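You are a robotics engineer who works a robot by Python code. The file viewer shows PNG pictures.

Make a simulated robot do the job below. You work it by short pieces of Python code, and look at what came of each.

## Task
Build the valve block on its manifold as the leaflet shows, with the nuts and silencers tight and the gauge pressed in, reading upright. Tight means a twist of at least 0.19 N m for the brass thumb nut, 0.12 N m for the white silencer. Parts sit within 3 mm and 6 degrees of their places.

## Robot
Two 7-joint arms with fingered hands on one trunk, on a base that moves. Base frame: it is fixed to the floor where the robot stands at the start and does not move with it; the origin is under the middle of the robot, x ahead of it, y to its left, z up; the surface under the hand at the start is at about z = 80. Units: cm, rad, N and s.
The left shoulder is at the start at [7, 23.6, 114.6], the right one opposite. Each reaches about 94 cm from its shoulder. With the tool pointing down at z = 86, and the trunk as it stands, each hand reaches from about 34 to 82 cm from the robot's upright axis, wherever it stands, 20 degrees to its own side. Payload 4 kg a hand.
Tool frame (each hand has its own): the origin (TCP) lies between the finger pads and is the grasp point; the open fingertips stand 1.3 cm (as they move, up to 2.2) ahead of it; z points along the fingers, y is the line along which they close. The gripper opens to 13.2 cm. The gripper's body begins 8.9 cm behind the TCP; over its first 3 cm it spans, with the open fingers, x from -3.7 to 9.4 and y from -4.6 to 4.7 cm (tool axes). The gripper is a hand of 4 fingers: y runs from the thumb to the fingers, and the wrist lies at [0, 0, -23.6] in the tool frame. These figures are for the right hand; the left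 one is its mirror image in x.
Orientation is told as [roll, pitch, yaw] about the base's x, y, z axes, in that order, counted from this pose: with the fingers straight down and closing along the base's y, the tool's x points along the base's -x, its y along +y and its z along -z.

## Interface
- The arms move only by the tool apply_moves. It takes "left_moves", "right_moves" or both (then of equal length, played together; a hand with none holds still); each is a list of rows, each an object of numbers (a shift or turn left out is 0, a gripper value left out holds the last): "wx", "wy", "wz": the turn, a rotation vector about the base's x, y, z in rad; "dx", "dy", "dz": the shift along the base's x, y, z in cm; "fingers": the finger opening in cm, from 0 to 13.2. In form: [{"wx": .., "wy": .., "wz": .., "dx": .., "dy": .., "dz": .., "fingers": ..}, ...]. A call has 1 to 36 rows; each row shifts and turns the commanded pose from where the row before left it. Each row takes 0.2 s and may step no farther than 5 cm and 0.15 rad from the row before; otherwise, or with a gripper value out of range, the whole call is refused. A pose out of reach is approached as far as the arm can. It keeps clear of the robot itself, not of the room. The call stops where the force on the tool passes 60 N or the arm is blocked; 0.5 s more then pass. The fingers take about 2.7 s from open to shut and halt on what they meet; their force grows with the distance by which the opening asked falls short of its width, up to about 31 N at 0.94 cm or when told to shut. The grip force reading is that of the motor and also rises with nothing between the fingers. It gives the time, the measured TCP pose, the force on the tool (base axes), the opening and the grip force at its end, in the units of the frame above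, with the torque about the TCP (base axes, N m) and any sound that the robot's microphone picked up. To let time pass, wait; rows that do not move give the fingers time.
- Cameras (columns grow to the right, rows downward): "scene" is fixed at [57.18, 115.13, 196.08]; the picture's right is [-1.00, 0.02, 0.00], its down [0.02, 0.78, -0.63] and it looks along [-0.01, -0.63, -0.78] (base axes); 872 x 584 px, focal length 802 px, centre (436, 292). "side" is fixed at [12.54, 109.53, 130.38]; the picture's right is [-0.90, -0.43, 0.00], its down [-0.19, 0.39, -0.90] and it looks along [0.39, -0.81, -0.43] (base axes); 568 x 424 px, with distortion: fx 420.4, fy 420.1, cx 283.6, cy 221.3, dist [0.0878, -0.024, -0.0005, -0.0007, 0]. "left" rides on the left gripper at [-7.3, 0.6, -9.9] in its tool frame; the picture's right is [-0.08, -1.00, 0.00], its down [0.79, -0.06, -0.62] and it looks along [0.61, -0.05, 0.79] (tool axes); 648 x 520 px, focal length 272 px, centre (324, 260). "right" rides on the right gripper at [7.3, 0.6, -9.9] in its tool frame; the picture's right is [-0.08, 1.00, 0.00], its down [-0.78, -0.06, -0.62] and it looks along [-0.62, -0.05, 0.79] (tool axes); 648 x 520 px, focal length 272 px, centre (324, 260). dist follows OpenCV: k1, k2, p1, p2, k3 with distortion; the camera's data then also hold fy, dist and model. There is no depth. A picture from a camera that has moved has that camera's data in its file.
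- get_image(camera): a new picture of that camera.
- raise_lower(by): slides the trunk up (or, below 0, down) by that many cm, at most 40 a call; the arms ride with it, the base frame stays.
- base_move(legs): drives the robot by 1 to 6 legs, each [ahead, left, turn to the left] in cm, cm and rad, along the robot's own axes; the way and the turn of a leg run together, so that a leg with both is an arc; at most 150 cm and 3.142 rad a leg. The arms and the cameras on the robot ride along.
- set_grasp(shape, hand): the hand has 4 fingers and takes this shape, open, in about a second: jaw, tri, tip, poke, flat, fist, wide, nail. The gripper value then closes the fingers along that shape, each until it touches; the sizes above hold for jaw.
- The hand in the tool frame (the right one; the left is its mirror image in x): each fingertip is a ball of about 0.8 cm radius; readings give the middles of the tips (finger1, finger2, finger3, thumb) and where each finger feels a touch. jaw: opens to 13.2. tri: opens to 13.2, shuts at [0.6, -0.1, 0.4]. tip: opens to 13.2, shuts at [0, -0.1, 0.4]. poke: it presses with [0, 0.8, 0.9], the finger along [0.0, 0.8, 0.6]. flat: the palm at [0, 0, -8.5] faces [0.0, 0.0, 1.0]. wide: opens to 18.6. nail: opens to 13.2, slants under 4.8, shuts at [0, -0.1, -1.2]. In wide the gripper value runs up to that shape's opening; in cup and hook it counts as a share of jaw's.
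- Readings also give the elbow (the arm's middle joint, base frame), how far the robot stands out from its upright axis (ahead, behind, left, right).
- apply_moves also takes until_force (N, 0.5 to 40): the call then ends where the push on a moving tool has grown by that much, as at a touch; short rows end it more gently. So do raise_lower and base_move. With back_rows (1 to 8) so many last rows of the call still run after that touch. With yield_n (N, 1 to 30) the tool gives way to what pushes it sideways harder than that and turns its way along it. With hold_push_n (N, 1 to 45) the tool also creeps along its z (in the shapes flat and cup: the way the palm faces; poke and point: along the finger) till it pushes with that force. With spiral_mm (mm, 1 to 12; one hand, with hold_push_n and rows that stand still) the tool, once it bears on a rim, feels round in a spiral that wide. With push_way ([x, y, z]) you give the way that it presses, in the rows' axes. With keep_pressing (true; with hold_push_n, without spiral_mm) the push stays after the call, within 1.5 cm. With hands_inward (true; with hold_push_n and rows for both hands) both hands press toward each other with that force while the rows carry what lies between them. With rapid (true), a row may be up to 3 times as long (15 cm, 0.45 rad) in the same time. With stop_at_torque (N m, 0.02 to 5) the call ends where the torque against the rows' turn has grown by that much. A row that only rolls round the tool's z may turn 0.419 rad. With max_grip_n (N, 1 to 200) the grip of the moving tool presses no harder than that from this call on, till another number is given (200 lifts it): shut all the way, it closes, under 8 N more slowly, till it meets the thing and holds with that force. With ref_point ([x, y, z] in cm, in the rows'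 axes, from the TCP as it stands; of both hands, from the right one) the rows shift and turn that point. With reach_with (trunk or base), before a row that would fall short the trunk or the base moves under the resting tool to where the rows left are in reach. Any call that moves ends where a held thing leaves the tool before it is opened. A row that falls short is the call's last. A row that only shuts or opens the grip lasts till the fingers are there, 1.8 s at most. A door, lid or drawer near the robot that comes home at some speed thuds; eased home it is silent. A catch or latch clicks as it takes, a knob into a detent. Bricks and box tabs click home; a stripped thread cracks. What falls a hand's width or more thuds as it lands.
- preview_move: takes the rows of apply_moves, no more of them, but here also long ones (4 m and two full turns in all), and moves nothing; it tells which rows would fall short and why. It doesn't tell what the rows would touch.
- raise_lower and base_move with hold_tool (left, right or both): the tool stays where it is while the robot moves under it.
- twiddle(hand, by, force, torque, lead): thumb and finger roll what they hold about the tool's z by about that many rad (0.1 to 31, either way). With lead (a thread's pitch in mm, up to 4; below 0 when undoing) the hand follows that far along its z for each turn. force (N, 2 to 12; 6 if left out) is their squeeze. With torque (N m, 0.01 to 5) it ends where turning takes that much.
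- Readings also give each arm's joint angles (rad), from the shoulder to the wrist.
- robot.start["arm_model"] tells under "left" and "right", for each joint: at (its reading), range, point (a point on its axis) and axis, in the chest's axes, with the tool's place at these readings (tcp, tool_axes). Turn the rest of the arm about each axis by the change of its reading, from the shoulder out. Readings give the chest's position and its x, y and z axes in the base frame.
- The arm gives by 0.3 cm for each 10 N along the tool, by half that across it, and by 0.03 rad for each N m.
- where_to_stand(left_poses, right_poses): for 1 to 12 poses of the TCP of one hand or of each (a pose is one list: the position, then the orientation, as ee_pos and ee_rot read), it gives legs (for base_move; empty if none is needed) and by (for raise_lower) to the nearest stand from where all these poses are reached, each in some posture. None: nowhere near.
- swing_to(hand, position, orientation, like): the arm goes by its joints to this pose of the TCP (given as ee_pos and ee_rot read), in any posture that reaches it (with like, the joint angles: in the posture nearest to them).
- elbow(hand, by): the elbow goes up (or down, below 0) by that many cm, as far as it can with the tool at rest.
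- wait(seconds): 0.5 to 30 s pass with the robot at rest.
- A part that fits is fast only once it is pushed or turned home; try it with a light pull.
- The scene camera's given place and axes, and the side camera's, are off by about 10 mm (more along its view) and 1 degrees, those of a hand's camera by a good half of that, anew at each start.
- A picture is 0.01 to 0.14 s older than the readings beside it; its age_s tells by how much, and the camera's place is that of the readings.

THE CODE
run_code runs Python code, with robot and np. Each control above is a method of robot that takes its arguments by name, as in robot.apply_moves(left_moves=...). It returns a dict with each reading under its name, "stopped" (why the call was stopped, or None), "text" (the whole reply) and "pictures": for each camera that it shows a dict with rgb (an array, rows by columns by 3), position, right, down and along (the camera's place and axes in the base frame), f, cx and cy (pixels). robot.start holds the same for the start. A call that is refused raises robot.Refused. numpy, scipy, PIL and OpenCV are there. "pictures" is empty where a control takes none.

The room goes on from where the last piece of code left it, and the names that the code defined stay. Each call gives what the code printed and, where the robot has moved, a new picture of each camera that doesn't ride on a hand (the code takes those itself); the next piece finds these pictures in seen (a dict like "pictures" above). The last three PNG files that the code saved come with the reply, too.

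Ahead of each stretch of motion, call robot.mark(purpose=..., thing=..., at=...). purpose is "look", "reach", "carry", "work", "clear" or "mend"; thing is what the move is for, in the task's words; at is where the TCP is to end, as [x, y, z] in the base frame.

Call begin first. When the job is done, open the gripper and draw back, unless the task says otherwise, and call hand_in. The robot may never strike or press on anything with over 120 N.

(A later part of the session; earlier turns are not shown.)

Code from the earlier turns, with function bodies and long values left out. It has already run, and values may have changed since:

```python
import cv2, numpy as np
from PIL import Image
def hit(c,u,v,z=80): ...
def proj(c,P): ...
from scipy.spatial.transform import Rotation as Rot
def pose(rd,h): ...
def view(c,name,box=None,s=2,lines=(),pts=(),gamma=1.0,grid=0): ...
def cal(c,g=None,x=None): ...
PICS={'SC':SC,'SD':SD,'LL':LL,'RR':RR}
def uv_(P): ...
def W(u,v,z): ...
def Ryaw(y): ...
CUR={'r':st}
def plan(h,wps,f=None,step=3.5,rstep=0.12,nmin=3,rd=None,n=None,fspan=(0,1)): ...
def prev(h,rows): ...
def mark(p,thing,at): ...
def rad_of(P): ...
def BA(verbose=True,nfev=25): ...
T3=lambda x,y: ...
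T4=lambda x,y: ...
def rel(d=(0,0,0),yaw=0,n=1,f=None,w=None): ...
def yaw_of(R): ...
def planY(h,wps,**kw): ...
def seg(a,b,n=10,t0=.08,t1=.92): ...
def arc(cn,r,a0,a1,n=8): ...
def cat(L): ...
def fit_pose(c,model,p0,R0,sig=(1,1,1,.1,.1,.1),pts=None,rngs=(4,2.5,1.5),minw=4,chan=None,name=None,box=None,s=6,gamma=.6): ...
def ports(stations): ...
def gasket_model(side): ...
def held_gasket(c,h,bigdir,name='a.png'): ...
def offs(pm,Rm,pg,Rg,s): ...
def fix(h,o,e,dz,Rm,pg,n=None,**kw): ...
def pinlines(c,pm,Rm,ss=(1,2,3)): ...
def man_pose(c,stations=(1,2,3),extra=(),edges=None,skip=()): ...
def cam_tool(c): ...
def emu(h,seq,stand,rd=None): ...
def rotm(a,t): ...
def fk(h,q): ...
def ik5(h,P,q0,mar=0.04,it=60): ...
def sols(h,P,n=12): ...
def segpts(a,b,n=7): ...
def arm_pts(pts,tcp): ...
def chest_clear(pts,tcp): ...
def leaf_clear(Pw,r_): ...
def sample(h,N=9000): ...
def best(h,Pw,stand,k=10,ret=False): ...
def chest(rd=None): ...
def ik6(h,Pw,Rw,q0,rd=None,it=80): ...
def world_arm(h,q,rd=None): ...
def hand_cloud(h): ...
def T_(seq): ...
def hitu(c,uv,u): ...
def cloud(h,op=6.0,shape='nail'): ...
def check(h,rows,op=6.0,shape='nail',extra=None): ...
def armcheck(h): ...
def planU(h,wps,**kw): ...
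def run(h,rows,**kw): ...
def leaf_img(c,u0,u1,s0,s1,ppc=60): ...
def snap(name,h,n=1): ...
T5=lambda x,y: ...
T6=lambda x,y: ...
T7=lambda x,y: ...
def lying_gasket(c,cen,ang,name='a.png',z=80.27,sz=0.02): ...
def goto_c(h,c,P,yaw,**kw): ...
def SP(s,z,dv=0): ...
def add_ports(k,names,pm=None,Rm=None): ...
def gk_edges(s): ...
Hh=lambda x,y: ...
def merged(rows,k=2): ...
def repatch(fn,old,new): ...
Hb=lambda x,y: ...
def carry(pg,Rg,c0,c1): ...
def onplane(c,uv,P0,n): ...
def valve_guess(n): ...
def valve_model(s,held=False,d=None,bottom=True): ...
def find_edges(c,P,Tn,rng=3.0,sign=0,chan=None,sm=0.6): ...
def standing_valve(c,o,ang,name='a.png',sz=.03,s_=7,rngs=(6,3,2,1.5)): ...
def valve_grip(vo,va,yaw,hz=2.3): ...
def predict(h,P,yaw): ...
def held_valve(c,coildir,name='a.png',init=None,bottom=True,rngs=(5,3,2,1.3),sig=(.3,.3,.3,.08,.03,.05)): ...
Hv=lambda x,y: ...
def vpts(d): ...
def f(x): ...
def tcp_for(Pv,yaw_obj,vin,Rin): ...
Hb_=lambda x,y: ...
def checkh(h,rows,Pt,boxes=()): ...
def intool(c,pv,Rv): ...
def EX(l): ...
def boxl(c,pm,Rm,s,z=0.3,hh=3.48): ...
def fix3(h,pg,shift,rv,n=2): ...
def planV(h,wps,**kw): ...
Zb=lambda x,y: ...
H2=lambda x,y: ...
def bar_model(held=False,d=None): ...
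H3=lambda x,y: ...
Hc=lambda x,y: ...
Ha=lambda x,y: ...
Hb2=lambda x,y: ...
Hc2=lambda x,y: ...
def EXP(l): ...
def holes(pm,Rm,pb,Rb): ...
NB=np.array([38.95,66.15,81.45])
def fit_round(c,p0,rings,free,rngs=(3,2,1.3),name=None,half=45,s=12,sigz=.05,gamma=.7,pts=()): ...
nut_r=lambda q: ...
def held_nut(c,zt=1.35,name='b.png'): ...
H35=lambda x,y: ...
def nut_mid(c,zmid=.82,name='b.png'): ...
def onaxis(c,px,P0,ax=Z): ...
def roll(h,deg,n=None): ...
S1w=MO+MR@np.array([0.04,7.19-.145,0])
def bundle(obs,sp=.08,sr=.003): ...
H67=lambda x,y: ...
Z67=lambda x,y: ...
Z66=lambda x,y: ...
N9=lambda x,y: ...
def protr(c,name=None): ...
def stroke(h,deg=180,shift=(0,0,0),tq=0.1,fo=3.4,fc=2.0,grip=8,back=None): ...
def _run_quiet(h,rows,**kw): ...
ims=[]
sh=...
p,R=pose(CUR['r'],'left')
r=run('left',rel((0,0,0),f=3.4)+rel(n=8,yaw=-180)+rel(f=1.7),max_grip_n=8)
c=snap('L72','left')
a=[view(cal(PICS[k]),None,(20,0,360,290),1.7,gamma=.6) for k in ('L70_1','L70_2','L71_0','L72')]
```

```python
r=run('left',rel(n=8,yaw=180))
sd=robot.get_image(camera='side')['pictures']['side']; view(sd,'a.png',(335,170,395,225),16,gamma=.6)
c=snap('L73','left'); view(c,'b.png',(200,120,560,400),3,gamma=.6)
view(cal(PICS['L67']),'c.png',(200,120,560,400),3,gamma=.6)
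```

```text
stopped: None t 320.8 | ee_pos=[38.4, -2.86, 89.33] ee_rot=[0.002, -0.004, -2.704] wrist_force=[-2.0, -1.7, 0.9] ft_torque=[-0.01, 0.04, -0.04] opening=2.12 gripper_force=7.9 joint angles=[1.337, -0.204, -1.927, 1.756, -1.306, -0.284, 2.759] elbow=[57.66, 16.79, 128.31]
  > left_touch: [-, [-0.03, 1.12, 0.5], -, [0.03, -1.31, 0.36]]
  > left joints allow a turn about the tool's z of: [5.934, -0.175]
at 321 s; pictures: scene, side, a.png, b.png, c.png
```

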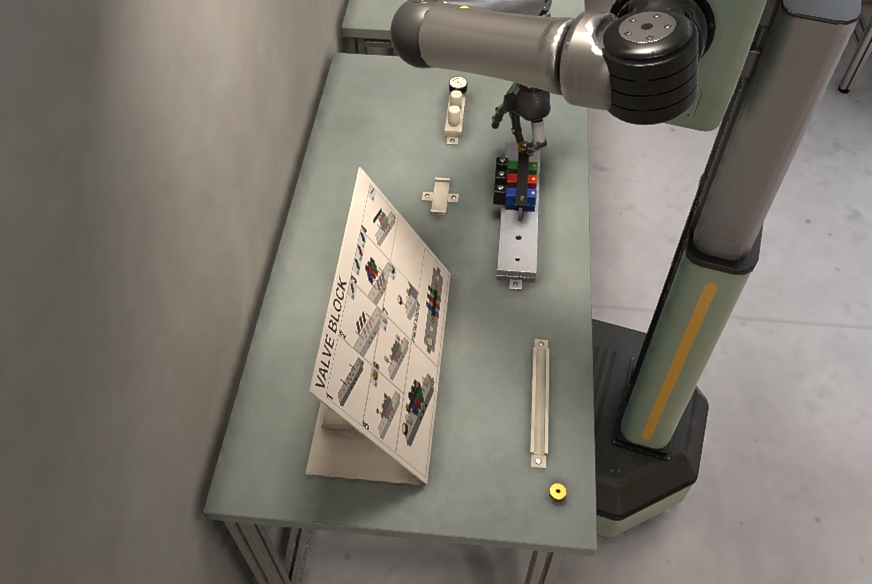

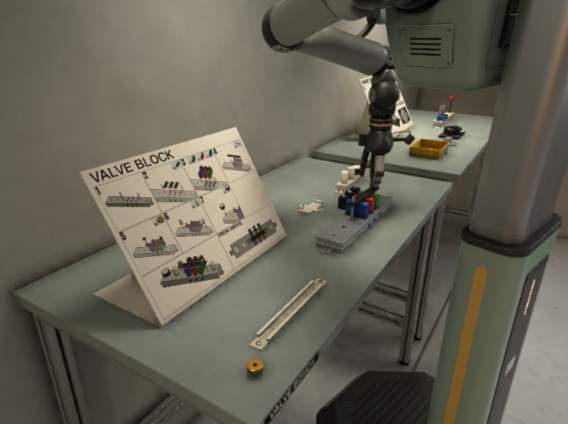

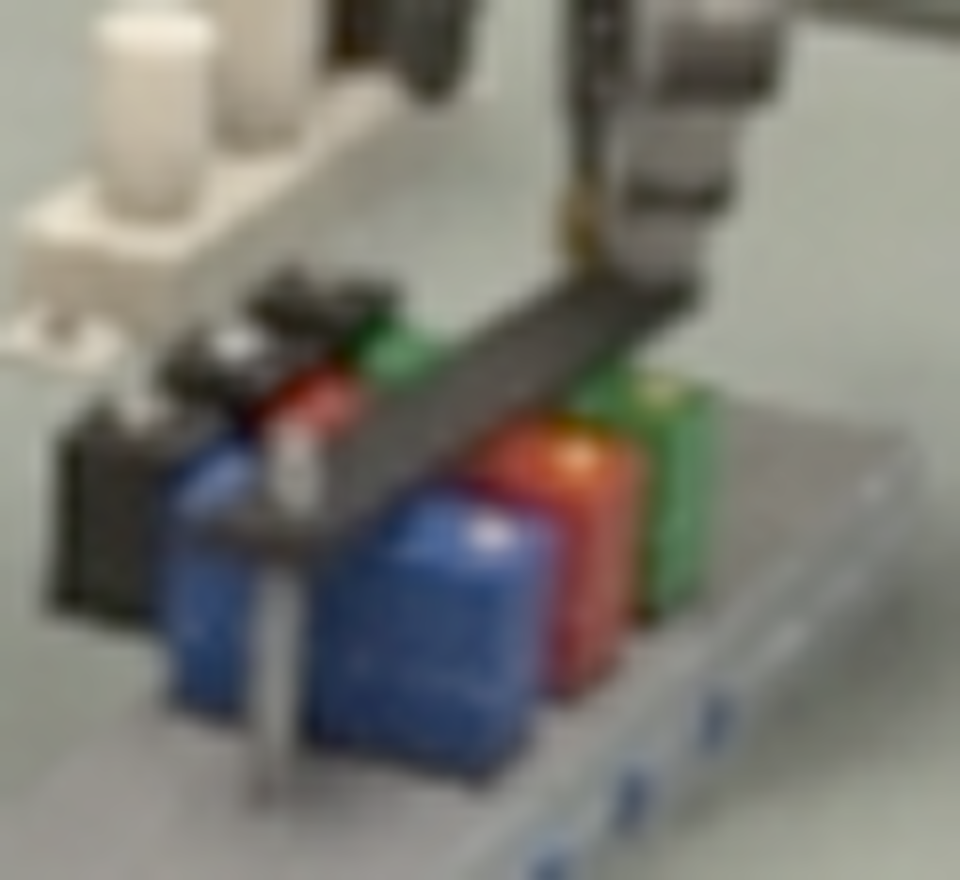

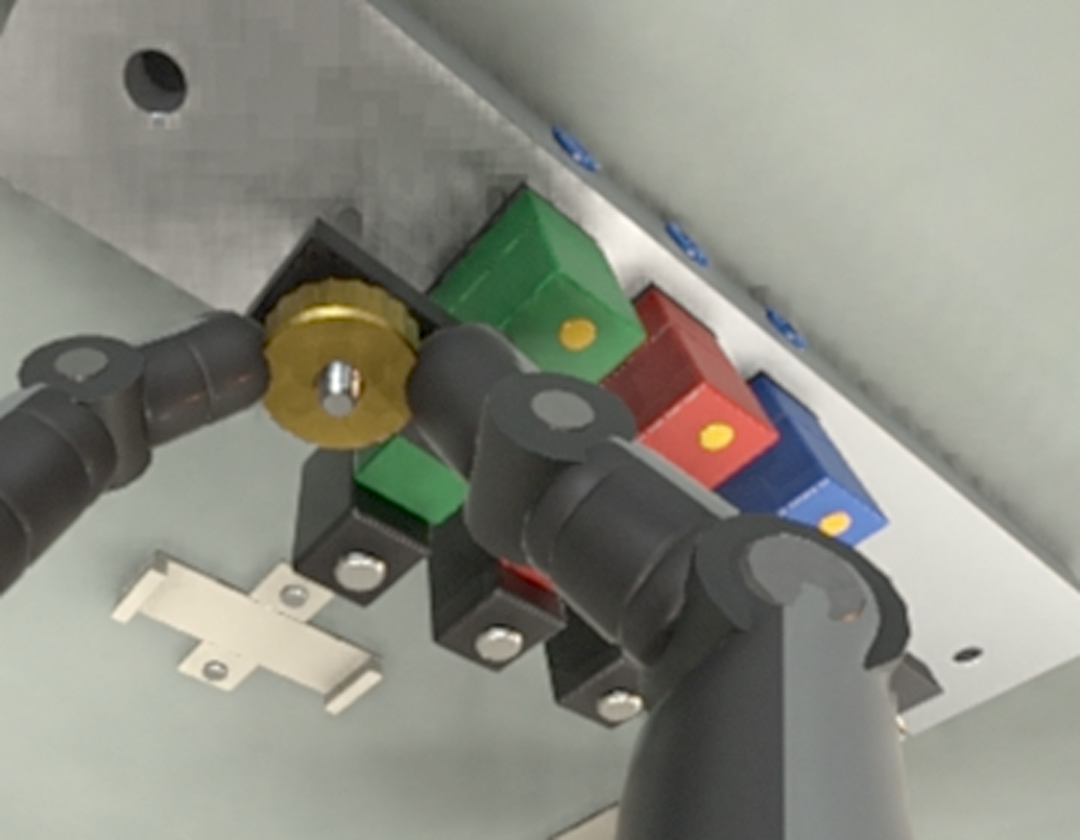

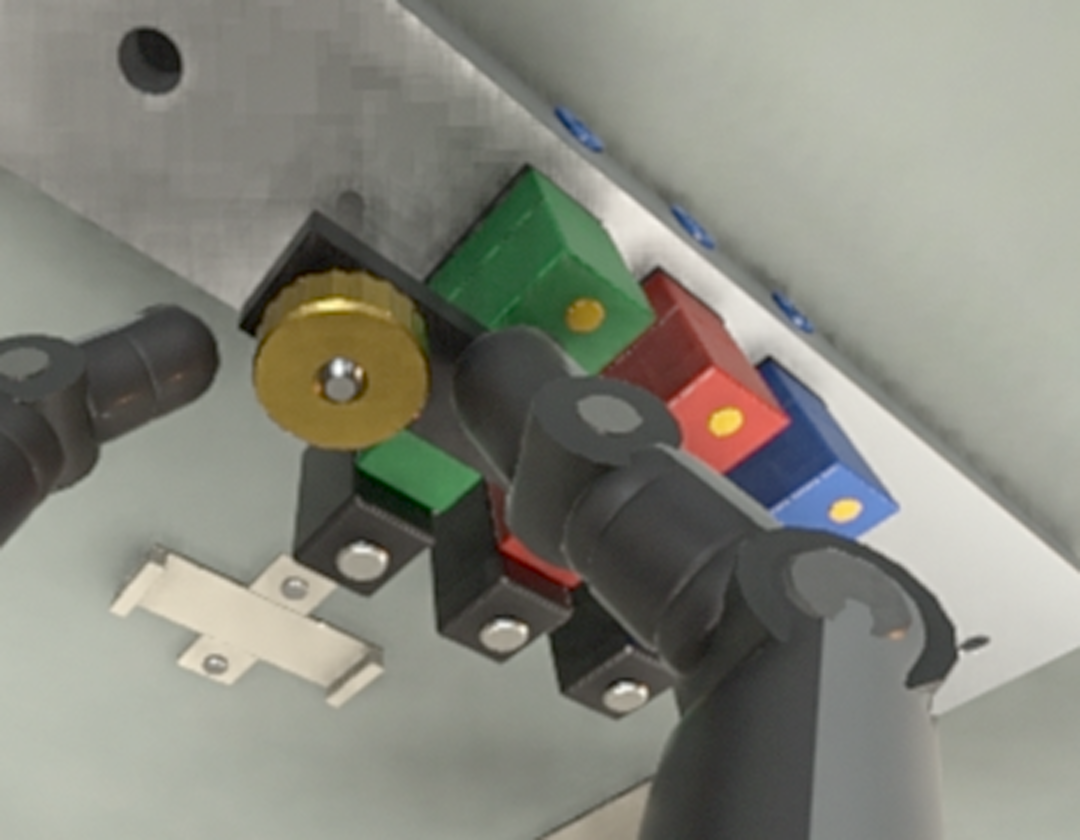

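```python
def bargap(k):
    cc=cal(PICS[k]); img=cc['rgb'].astype(float)
    # blue valve's yellow button and the bar's edge next to it
    y=(img[...,0]>190)&(img[...,2]<120)&(img[...,1]>130); y[:, 110:]=False; y[:90]=False; y[160:]=False
    from scipy import ndimage
    lab,n=ndimage.label(y); i=1+np.argmax(ndimage.sum(y,lab,range(1,n+1))); yy,xx=np.where(lab==i); cx,cy=xx.mean(),yy.max()
    col=int(round(cx))-14; b=img[:,col,2]-img[:,col,0]; t=[j for j in range(int(cy)-70,int(cy)) if b[j]<25 and b[j+1]>=25]
    col2=int(round(cx))+20; b2=img[:,col2,2]-img[:,col2,0]; t2=[j for j in range(5,int(cy)-20) if b2[j]>=15 and b2[j+1]<15]
    return round(cx,1),cy,[cy-j for j in t],[cy-j for j in t2]
for k in ('L68','L69_0','L69_1','L69_2','L70_0','L70_1','L70_2','L71_0','L71_1','L72'): print(k,bargap(k))
a=[view(cal(PICS[k]),None,(20,0,200,170),2,gamma=.6) for k in ('L68','L69_0','L69_1','L69_2','L70_0','L70_1','L70_2','L71_0','L71_1')]
Image.fromarray(np.vstack([np.hstack(a[:3]),np.hstack(a[3:6]),np.hstack(a[6:])])).save('c.png')
```

```text
L68 (np.float64(62.0), np.int64(125), [np.int64(34)], [np.int64(85)])
L69_0 (np.float64(61.7), np.int64(121), [np.int64(35)], [np.int64(81)])
L69_1 (np.float64(61.7), np.int64(129), [np.int64(32)], [np.int64(77)])
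L69_2 (np.float64(61.9), np.int64(130), [np.int64(33)], [np.int64(77)])
L70_0 (np.float64(62.2), np.int64(128), [np.int64(33)], [np.int64(77)])
L70_1 (np.float64(62.4), np.int64(127), [np.int64(31)], [np.int64(77)])
L70_2 (np.float64(62.3), np.int64(127), [np.int64(26)], [np.int64(72)])
L71_0 (np.float64(62.8), np.int64(128), [np.int64(23)], [np.int64(70)])
L71_1 (np.float64(60.9), np.int64(126), [np.int64(18)], [np.int64(66)])
L72 (np.float64(65.3), np.int64(130), [np.int64(22)], [np.int64(80), np.int64(69)])
at 321 s; pictures: c.png
```

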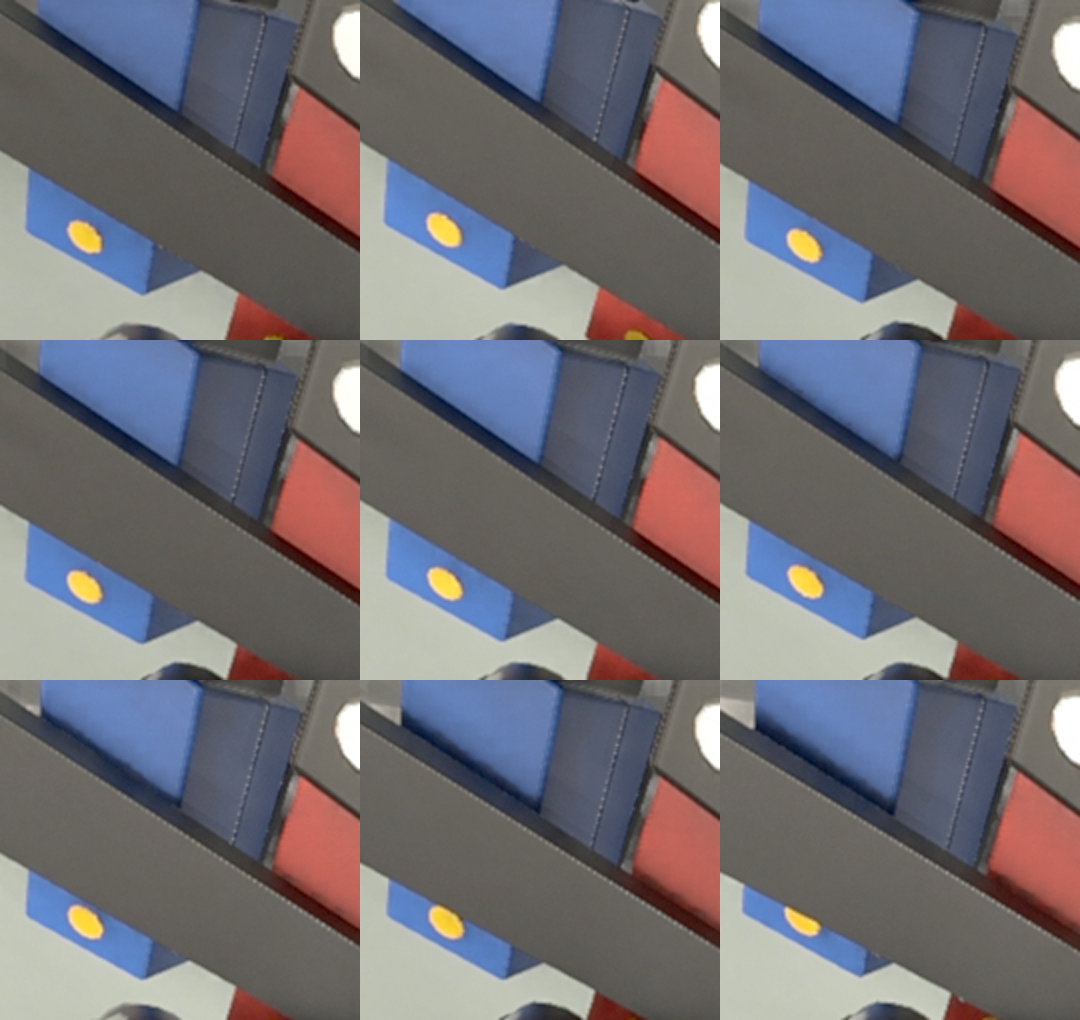

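```python
r=run('left',rel((-0.04,-0.03,0),f=3.4)+rel(n=8,yaw=-182)+rel(f=1.7),max_grip_n=8)
r=run('left',rel(n=8,yaw=187))
sd=robot.get_image(camera='side')['pictures']['side']; view(sd,'a.png',(335,170,395,225),16,gamma=.6)
p,R=pose(CUR['r'],'left')
wps=[(p+[0,0,3.5],205),(W(12,41,94.5),165),(W(28,44,93),125),(W(45,45.2,89),100),(W(62,41,87.5),80),(np.array([NB[0],NB[1],86.5]),70)]
rows=planV('left',wps,step=3.8,rstep=.14); o_=check('left',rows,4,'tip'); t=prev('left',rows)
```

```text
stopped: None t 325.1 | ee_pos=[38.33, -2.83, 89.13] ee_rot=[0.001, 0.0, 0.402] wrist_force=[0.7, 0.1, -0.3] ft_torque=[-0.01, 0.0, 0.0] opening=2.2 gripper_force=8.0 joint angles=[1.478, -0.271, -2.054, 1.78, -1.138, -0.183, -0.349] elbow=[56.98, 14.66, 132.82]
  > left_touch: [-, [-0.03, 1.2, 0.51], -, [-0.08, -1.21, 0.27]]
  > left joints allow a turn about the tool's z of: [2.793, -3.491]
stopped: None t 327.1 | ee_pos=[38.52, -2.83, 89.3] ee_rot=[0.0, -0.002, -2.618] wrist_force=[-0.6, -1.4, -0.3] ft_torque=[-0.03, 0.0, -0.03] opening=2.15 gripper_force=7.9 joint angles=[1.342, -0.206, -1.929, 1.758, -1.304, -0.278, 2.848] elbow=[57.76, 15.96, 128.32]
  > left_touch: [-, [-0.04, 1.17, 0.48], -, [0.0, -1.29, 0.37]]
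  > left joints allow a turn about the tool's z of: [5.934, -0.175]
clear {'leaf': (5.7, 17), 'wall': (35.0, 16), 'stud': (1.5, 1), 'man': (5.6, 1)}
26 rows: every row is in reach
left fingertips at the last pose, as now bent (base frame): [[32.0, 71.0, 86.2], [37.1, 66.7, 86.0], [30.8, 66.6, 86.1], [40.6, 65.5, 86.2]]
at 327 s; pictures: scene, side, a.png
```

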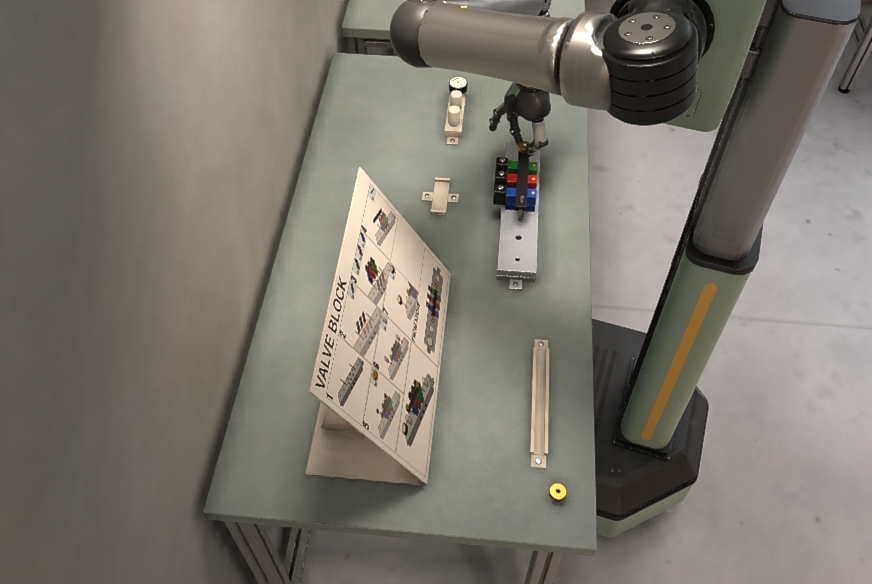

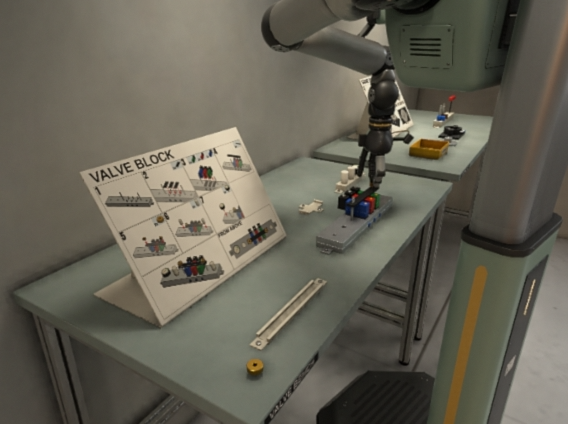

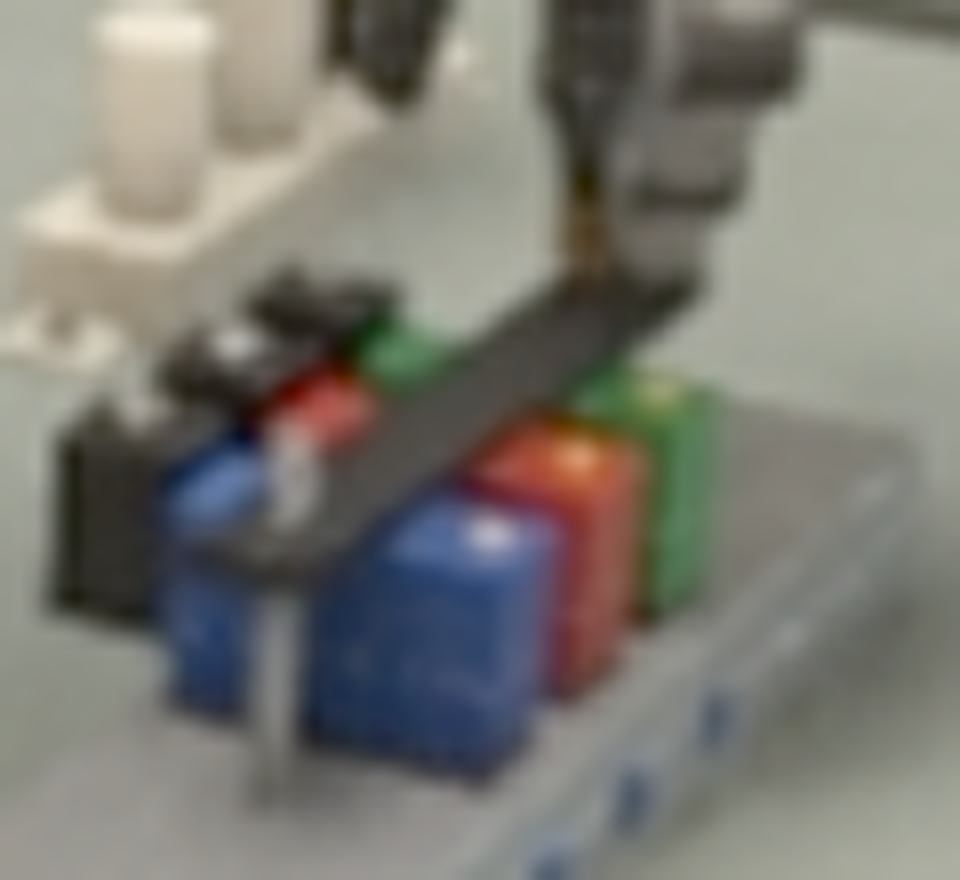

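```python
r=run('left',rel((-0.02,-0.03,0),f=3.4)+rel(n=6,yaw=-135)+rel(f=1.7),max_grip_n=8)
r=run('left',rel(n=6,yaw=120))
sd=robot.get_image(camera='side')['pictures']['side']; view(sd,'a.png',(335,170,395,225),16,gamma=.6)
```

```text
stopped: None t 331.0 | ee_pos=[38.5, -2.82, 89.26] ee_rot=[-0.001, -0.006, 1.31] wrist_force=[-0.1, 0.6, -0.3] ft_torque=[-0.01, 0.0, -0.02] opening=2.14 gripper_force=7.3 joint angles=[1.468, -0.264, -2.033, 1.78, -1.168, -0.188, 0.555] elbow=[57.36, 14.59, 132.28]
  > left_touch: [-, [0.08, 1.09, 0.54], -, [-0.03, -1.19, 0.25]]
  > left joints allow a turn about the tool's z of: [3.665, -2.443]
stopped: None t 332.7 | ee_pos=[38.41, -2.92, 89.32] ee_rot=[-0.004, -0.002, -2.878] wrist_force=[-2.4, -1.3, 1.7] ft_torque=[-0.03, -0.02, -0.02] opening=2.21 gripper_force=8.1 joint angles=[1.361, -0.213, -1.946, 1.761, -1.281, -0.262, 2.594] elbow=[57.74, 16.1, 129.02]
  > left_touch: [-, [0.03, 1.26, 0.47], -, [0.0, -1.17, 0.29]]
  > left joints allow a turn about the tool's z of: [5.76, -0.349]
at 333 s; pictures: scene, side, a.png
```

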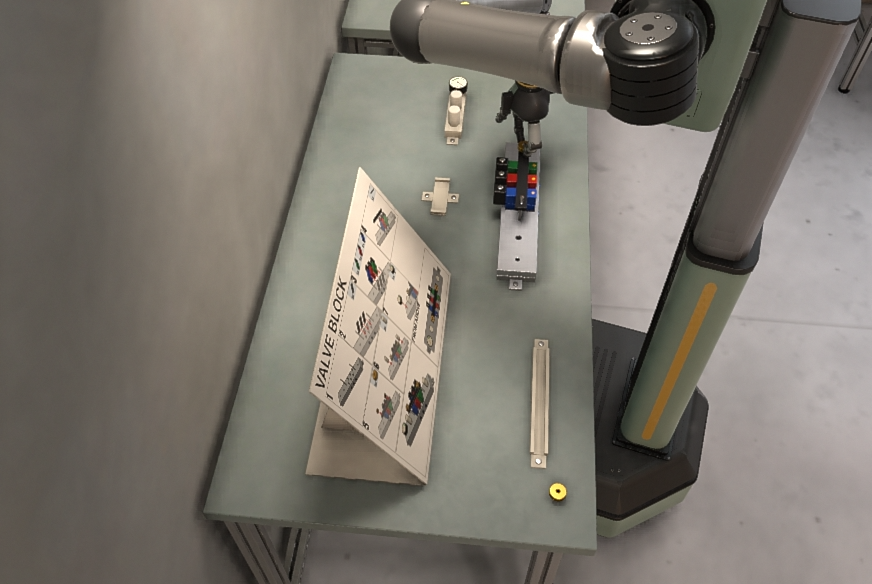

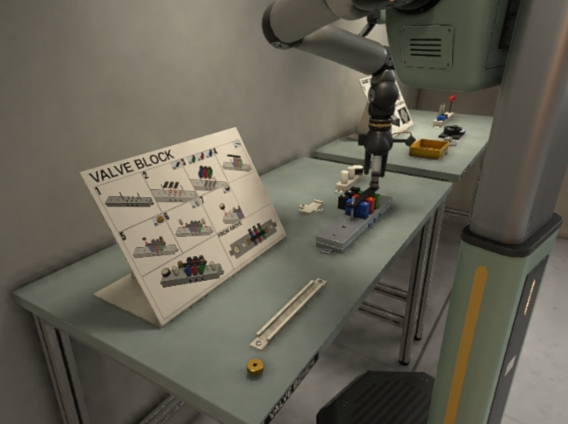

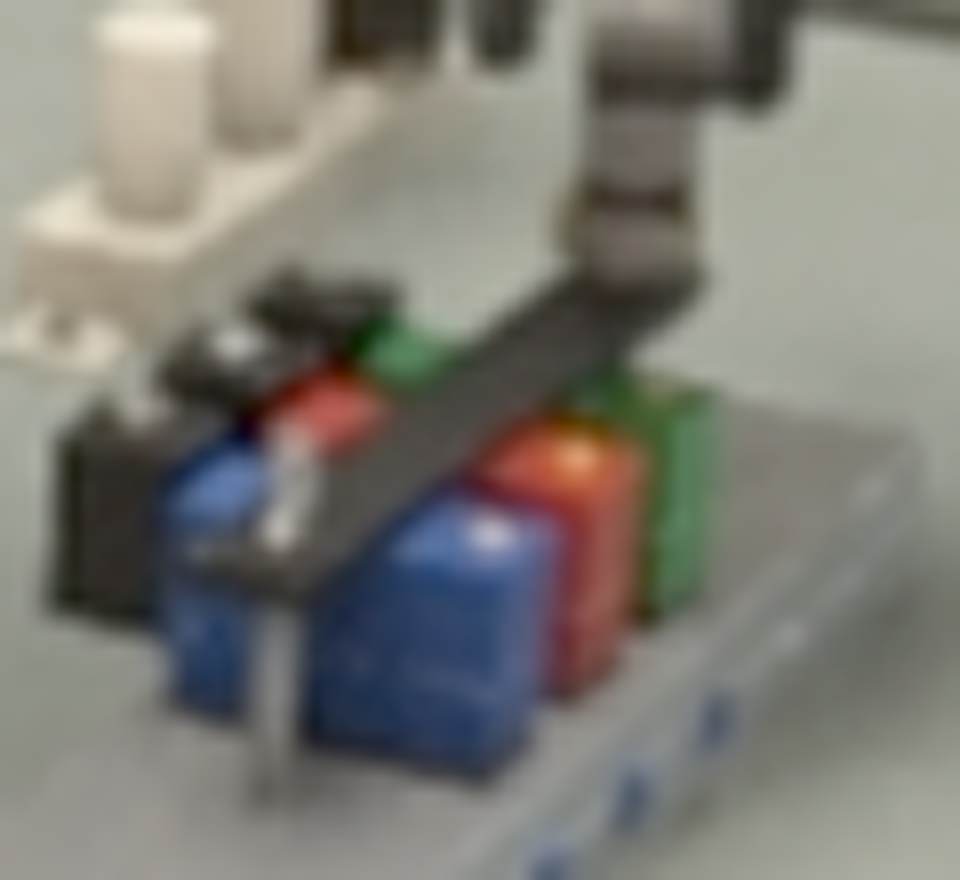

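```python
p,R=pose(CUR['r'],'left')
wps=[(p+[0,0,3.5],193),(W(12,41,94.5),175),(W(28,44,93),155),(W(45,45.2,89),140),(W(62,41,87.5),138),(np.array([NB[0],NB[1],86.5]),138)]
rows=planV('left',wps,step=3.8,rstep=.14,f=4.6,fspan=(.2,1)); o_=check('left',rows,4,'tip'); t=prev('left',rows)
if t.startswith('every row') and o_['leaf'][0]>2:
    mark('clear','brass thumb nut',list(p+[0,0,3.5]))
    r=run('left',rel(f=3.6))
    mark('reach','second brass thumb nut',[NB[0],NB[1],81.45])
    r=run('left',rows)
    c=snap('L74','left'); view(c,'a.png',s=1.6,gamma=.7,pts=[proj(c,NB)])
    x=fit_round(c,np.array([NB[0],NB[1],80.15]),nut_r,[1.27,1.0,.38],name='b.png',rngs=(6,3,2,1.3))
```

```text
clear {'leaf': (6.7, 14), 'wall': (35.5, 13), 'stud': (1.4, 1), 'man': (5.6, 1)}
23 rows: every row is in reach
left fingertips at the last pose, as now bent (base frame): [[32.0, 61.9, 86.2], [37.7, 64.9, 86.0], [34.9, 58.3, 86.4], [40.2, 67.6, 86.2]]
stopped: None t 334.2 | ee_pos=[38.41, -2.84, 89.21] ee_rot=[-0.004, -0.003, -2.882] wrist_force=[0.0, -0.5, 1.6] ft_torque=[0.04, -0.01, -0.01] opening=3.64 gripper_force=0.0 joint angles=[1.361, -0.213, -1.948, 1.761, -1.281, -0.26, 2.59] elbow=[57.74, 16.1, 129.02]
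  > left_touch: [-, -, -, [0.35, -2.96, 1.42]]
  > left joints allow a turn about the tool's z of: [5.76, -0.349]
stopped: None t 340.0 | ee_pos=[38.84, 66.26, 86.54] ee_rot=[0.007, 0.0, 2.405] wrist_force=[0.4, 0.6, 0.5] ft_torque=[-0.03, -0.02, -0.01] opening=4.68 gripper_force=0.0 joint angles=[1.197, 2.208, -2.276, 2.098, -0.565, -0.225, -0.703] elbow=[23.94, 70.81, 141.58]
  > left joints allow a turn about the tool's z of: [2.443, -3.84]
fit [39.18 65.71 80.15  1.32  0.1   0.38] rms 0.73 in tool [ 0.7  -0.07  6.44]
at 340 s; pictures: scene, side, a.png, b.png
```

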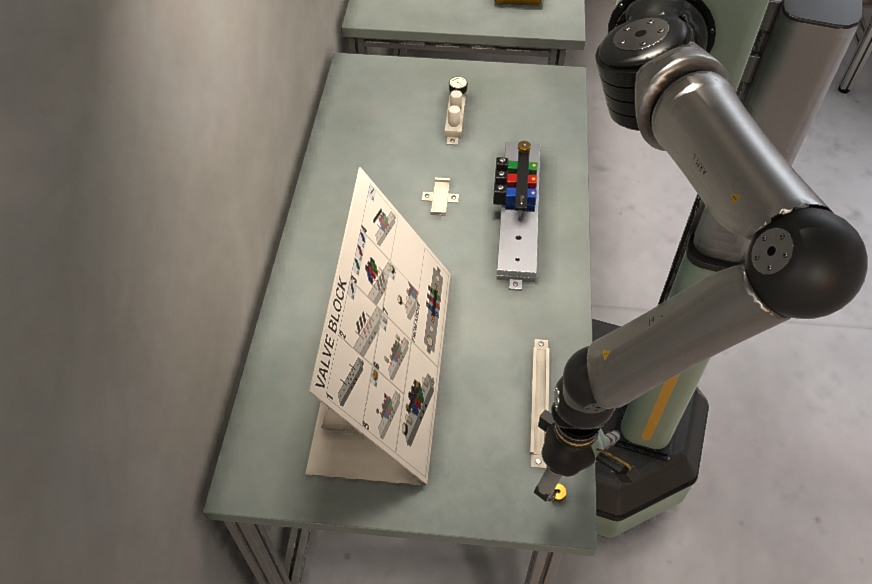

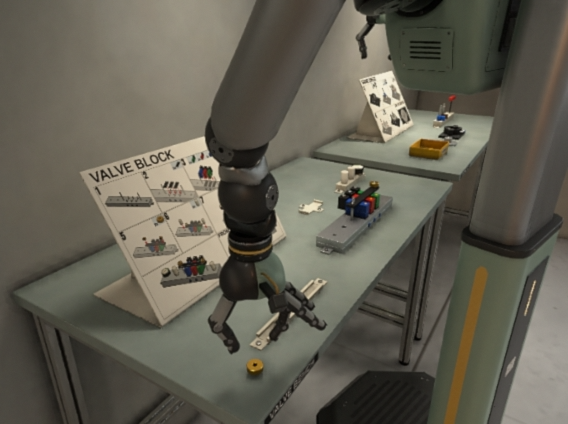

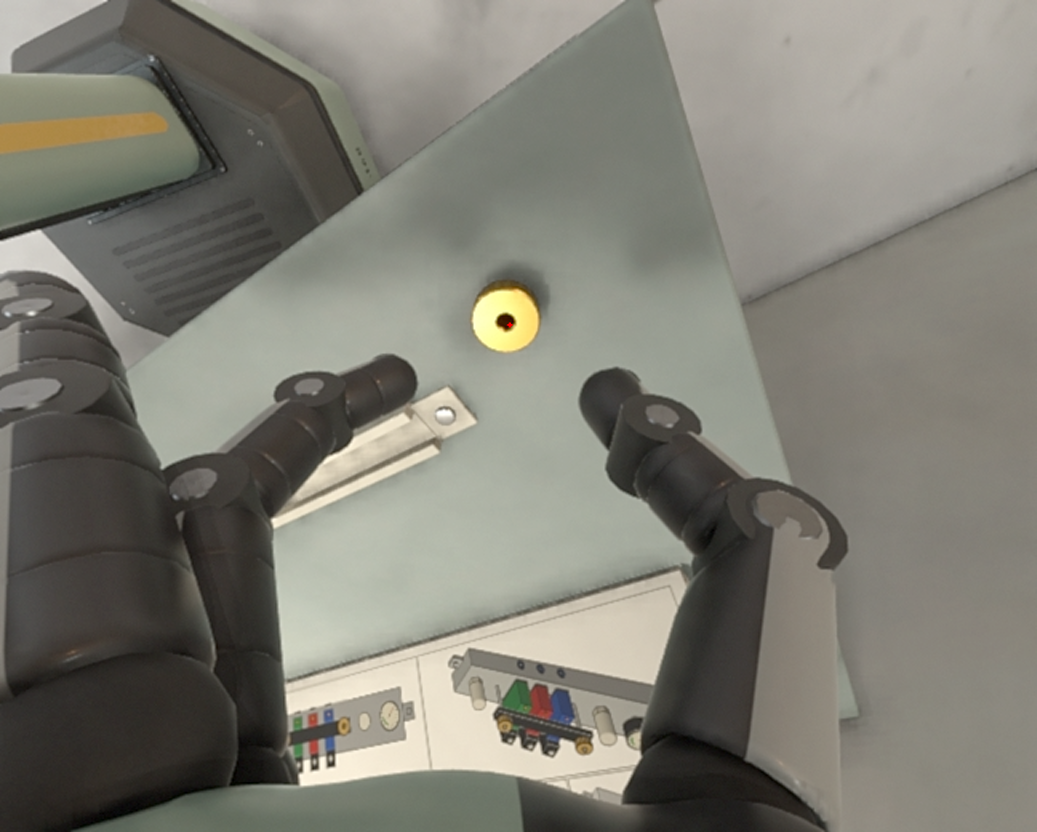

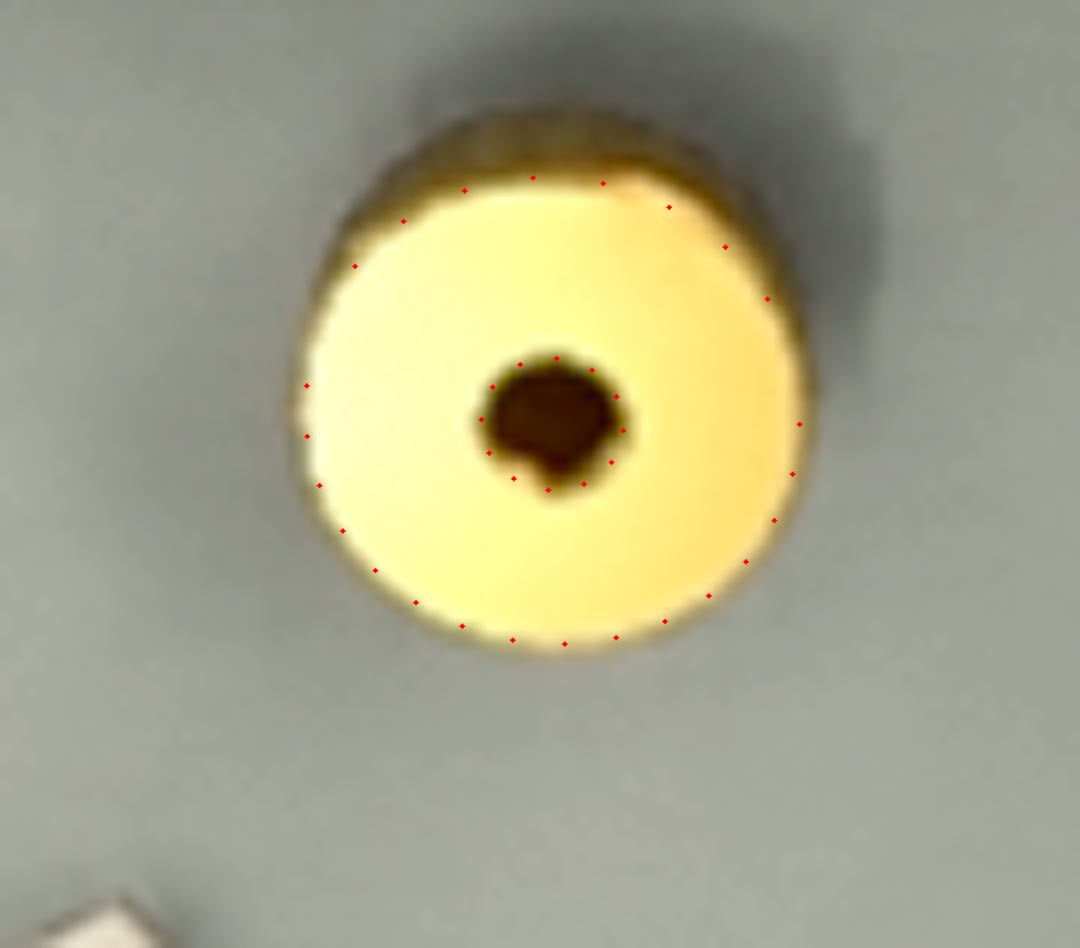

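```python
q=proj(c,x[:3]+[0,0,x[4]]); nb=hit(c,*q,81.27); print(nb)
ya=138; Rt=Rot.from_rotvec(np.radians(1.0)*np.array([np.cos(np.radians(ya)),np.sin(np.radians(ya)),0])).as_matrix()@Ryaw(ya)
tg=np.array([nb[0],nb[1],82.0])+0.1*Ryaw(ya)[:,1]
p1,_=pose(c['rd'],'left'); p2,_=pose(CUR['r'],'left'); pp=(2*p1+p2)/3
r=run('left',plan('left',[(p2+tg-pp,Rt)],f=3.9,step=2.2))
r=run('left',rel((0,0,-1.2),n=5),until_force=2.5)
c=snap('L75','left'); pn=nut_mid(c)
```

```text
[38.83 66.03 81.27]
stopped: None t 341.5 | ee_pos=[38.98, 65.85, 81.92] ee_rot=[0.014, 0.003, 2.411] wrist_force=[-0.6, 0.0, -0.7] ft_torque=[0.0, -0.01, -0.02] opening=3.92 gripper_force=0.1 joint angles=[1.29, 2.094, -2.457, 1.998, -0.454, -0.236, -0.695] elbow=[26.98, 71.53, 138.37]
  > left joints allow a turn about the tool's z of: [2.443, -4.014]
stopped: stopped in row 4 (left hand): the force on the tool changed by as much as was asked; the commanded pose now lies on the row's line, as far along as the tool got t 342.8 | ee_pos=[38.99, 65.86, 81.52] ee_rot=[0.014, 0.003, 2.413] wrist_force=[0.0, 0.9, -0.3] ft_torque=[0.02, 0.02, 0.03] opening=3.91 gripper_force=0.0 joint angles=[1.3, 2.08, -2.478, 1.986, -0.44, -0.236, -0.693] elbow=[27.6, 71.79, 138.12]
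  > left joints allow a turn about the tool's z of: [2.443, -4.014]
  > stopped in row 4 (left hand): the force on the tool changed by as much as was asked; the commanded pose now lies on the row's line, as far along as the tool got
fit [38.94 65.97 80.72  1.25  1.02] rms 0.61 in tool [-0.01 -0.14  0.82]
at 343 s; pictures: scene, side, b.png
```

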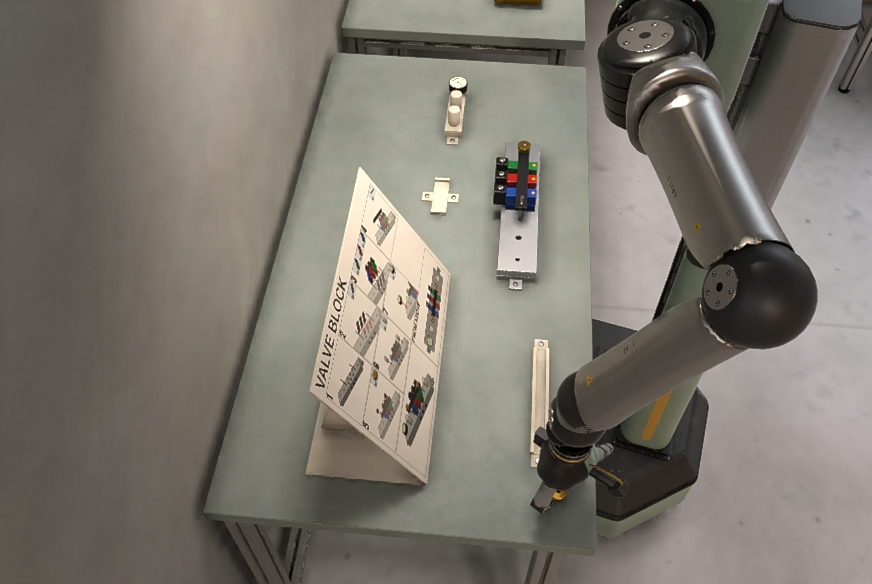

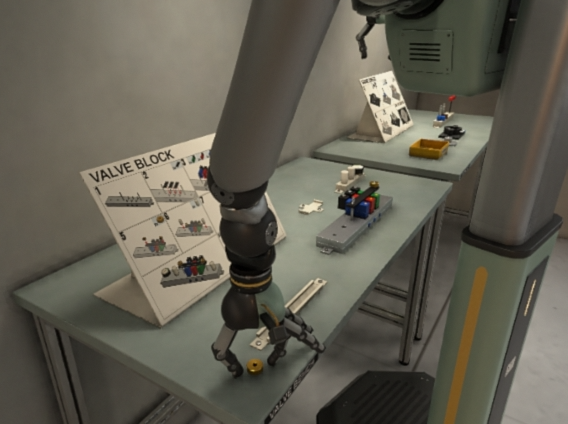

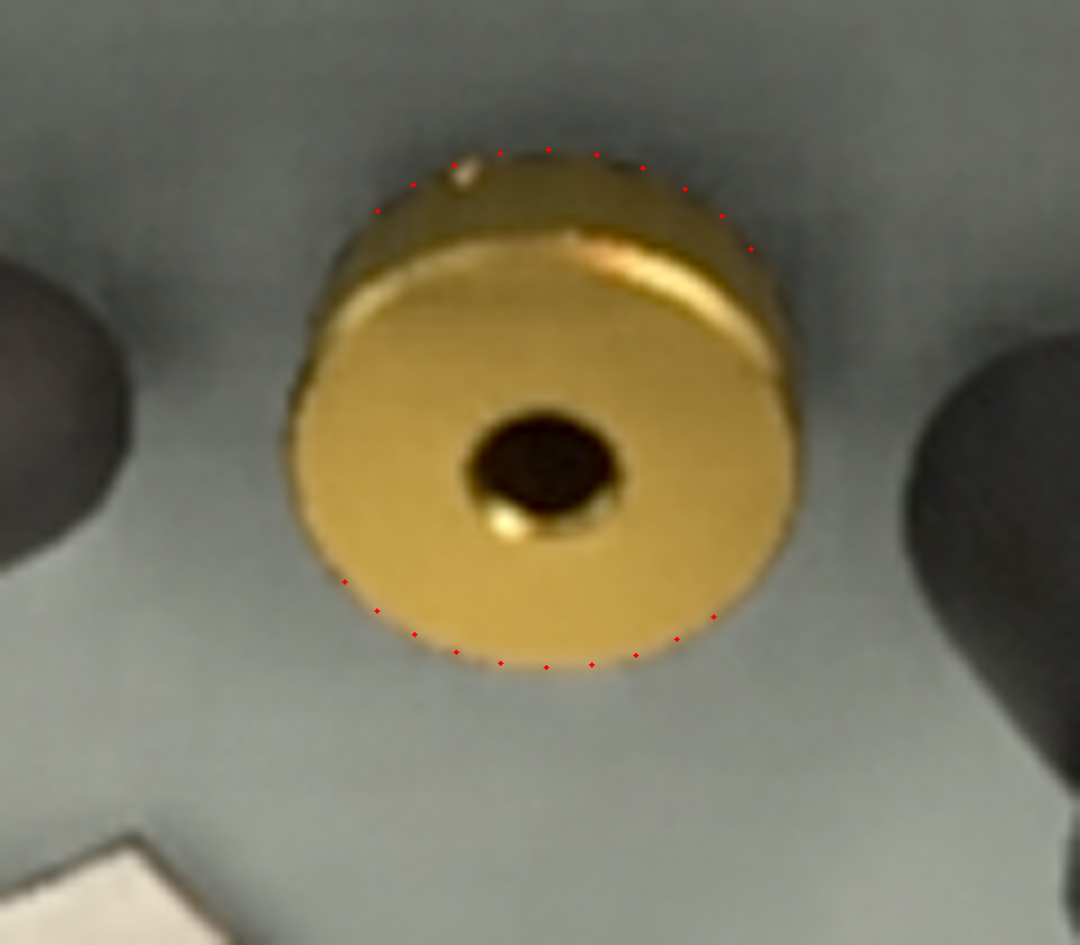

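```python
r=run('left',rel(f=1.2)+rel(n=4),max_grip_n=10,hold_push_n=3)
c=snap('L76','left'); pn=nut_mid(c); p,R=pose(c['rd'],'left'); nin=R.T@(pn-p)+np.array([0,0,.6])
good=r['left_opening']>2.1 and abs(nin[0])<.35
Pt_=S1w+np.array([0,0,7.9])-Rt@nin; print(Pt_,uv_(Pt_))
p,R=pose(CUR['r'],'left')
wps=[(p+[0,0,3],138),(W(62,41,87.5),138),(W(45,45.2,89),138),(W(28,44,93),138),(W(19,40,94),138),(Pt_,138)]
rows=planU('left',wps,step=3.4); o_=check('left',rows,2.4,'tip'); t=prev('left',rows)
if good and t.startswith('every row') and o_['leaf'][0]>2:
    mark('carry','second brass thumb nut',list(Pt_-[0,0,2.8]))
    r=run('left',rows)
    c=snap('L77','left'); view(c,'a.png',(170,60,520,380),3.2,gamma=.7)
```

```text
stopped: None t 345.2 | ee_pos=[39.01, 65.87, 81.47] ee_rot=[0.012, 0.002, 2.412] wrist_force=[0.3, 1.3, 2.7] ft_torque=[0.06, -0.03, 0.01] opening=2.13 gripper_force=9.9 joint angles=[1.3, 2.079, -2.482, 1.986, -0.436, -0.239, -0.691] elbow=[27.41, 71.78, 138.04]
  > left_touch: [-, [0.04, 1.12, 0.54], -, [-0.13, -1.56, 0.67]]
  > left joints allow a turn about the tool's z of: [2.443, -4.014]
fit [39.05 66.04 80.56  1.26  1.05] rms 0.5 in tool [ 0.04 -0.13  0.82]
[40.06 11.31 92.3 ] [15.94 38.45 92.3 ]
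clear {'leaf': (7.0, 12), 'wall': (35.5, 12), 'stud': (1.9, 22), 'man': (7.6, 13)}
22 rows: every row is in reach
left fingertips at the last pose, as now bent (base frame): [[33.1, 7.1, 91.9], [38.9, 10.1, 91.7], [36.2, 3.7, 92.1], [41.4, 12.9, 91.8]]
stopped: None t 350.7 | ee_pos=[40.11, 11.47, 92.25] ee_rot=[0.013, 0.0, 2.403] wrist_force=[-1.4, 1.1, 0.0] ft_torque=[-0.03, -0.01, 0.0] opening=2.1 gripper_force=10.2 joint angles=[1.525, 0.075, -2.063, 2.285, -1.197, -0.36, 1.772] elbow=[63.52, 24.66, 133.81]
  > left_touch: [-, [-0.04, 1.14, 0.56], -, [-0.12, -1.3, 0.22]]
  > left joints allow a turn about the tool's z of: [4.887, -1.222]
at 351 s; pictures: scene, side, b.png, a.png
```

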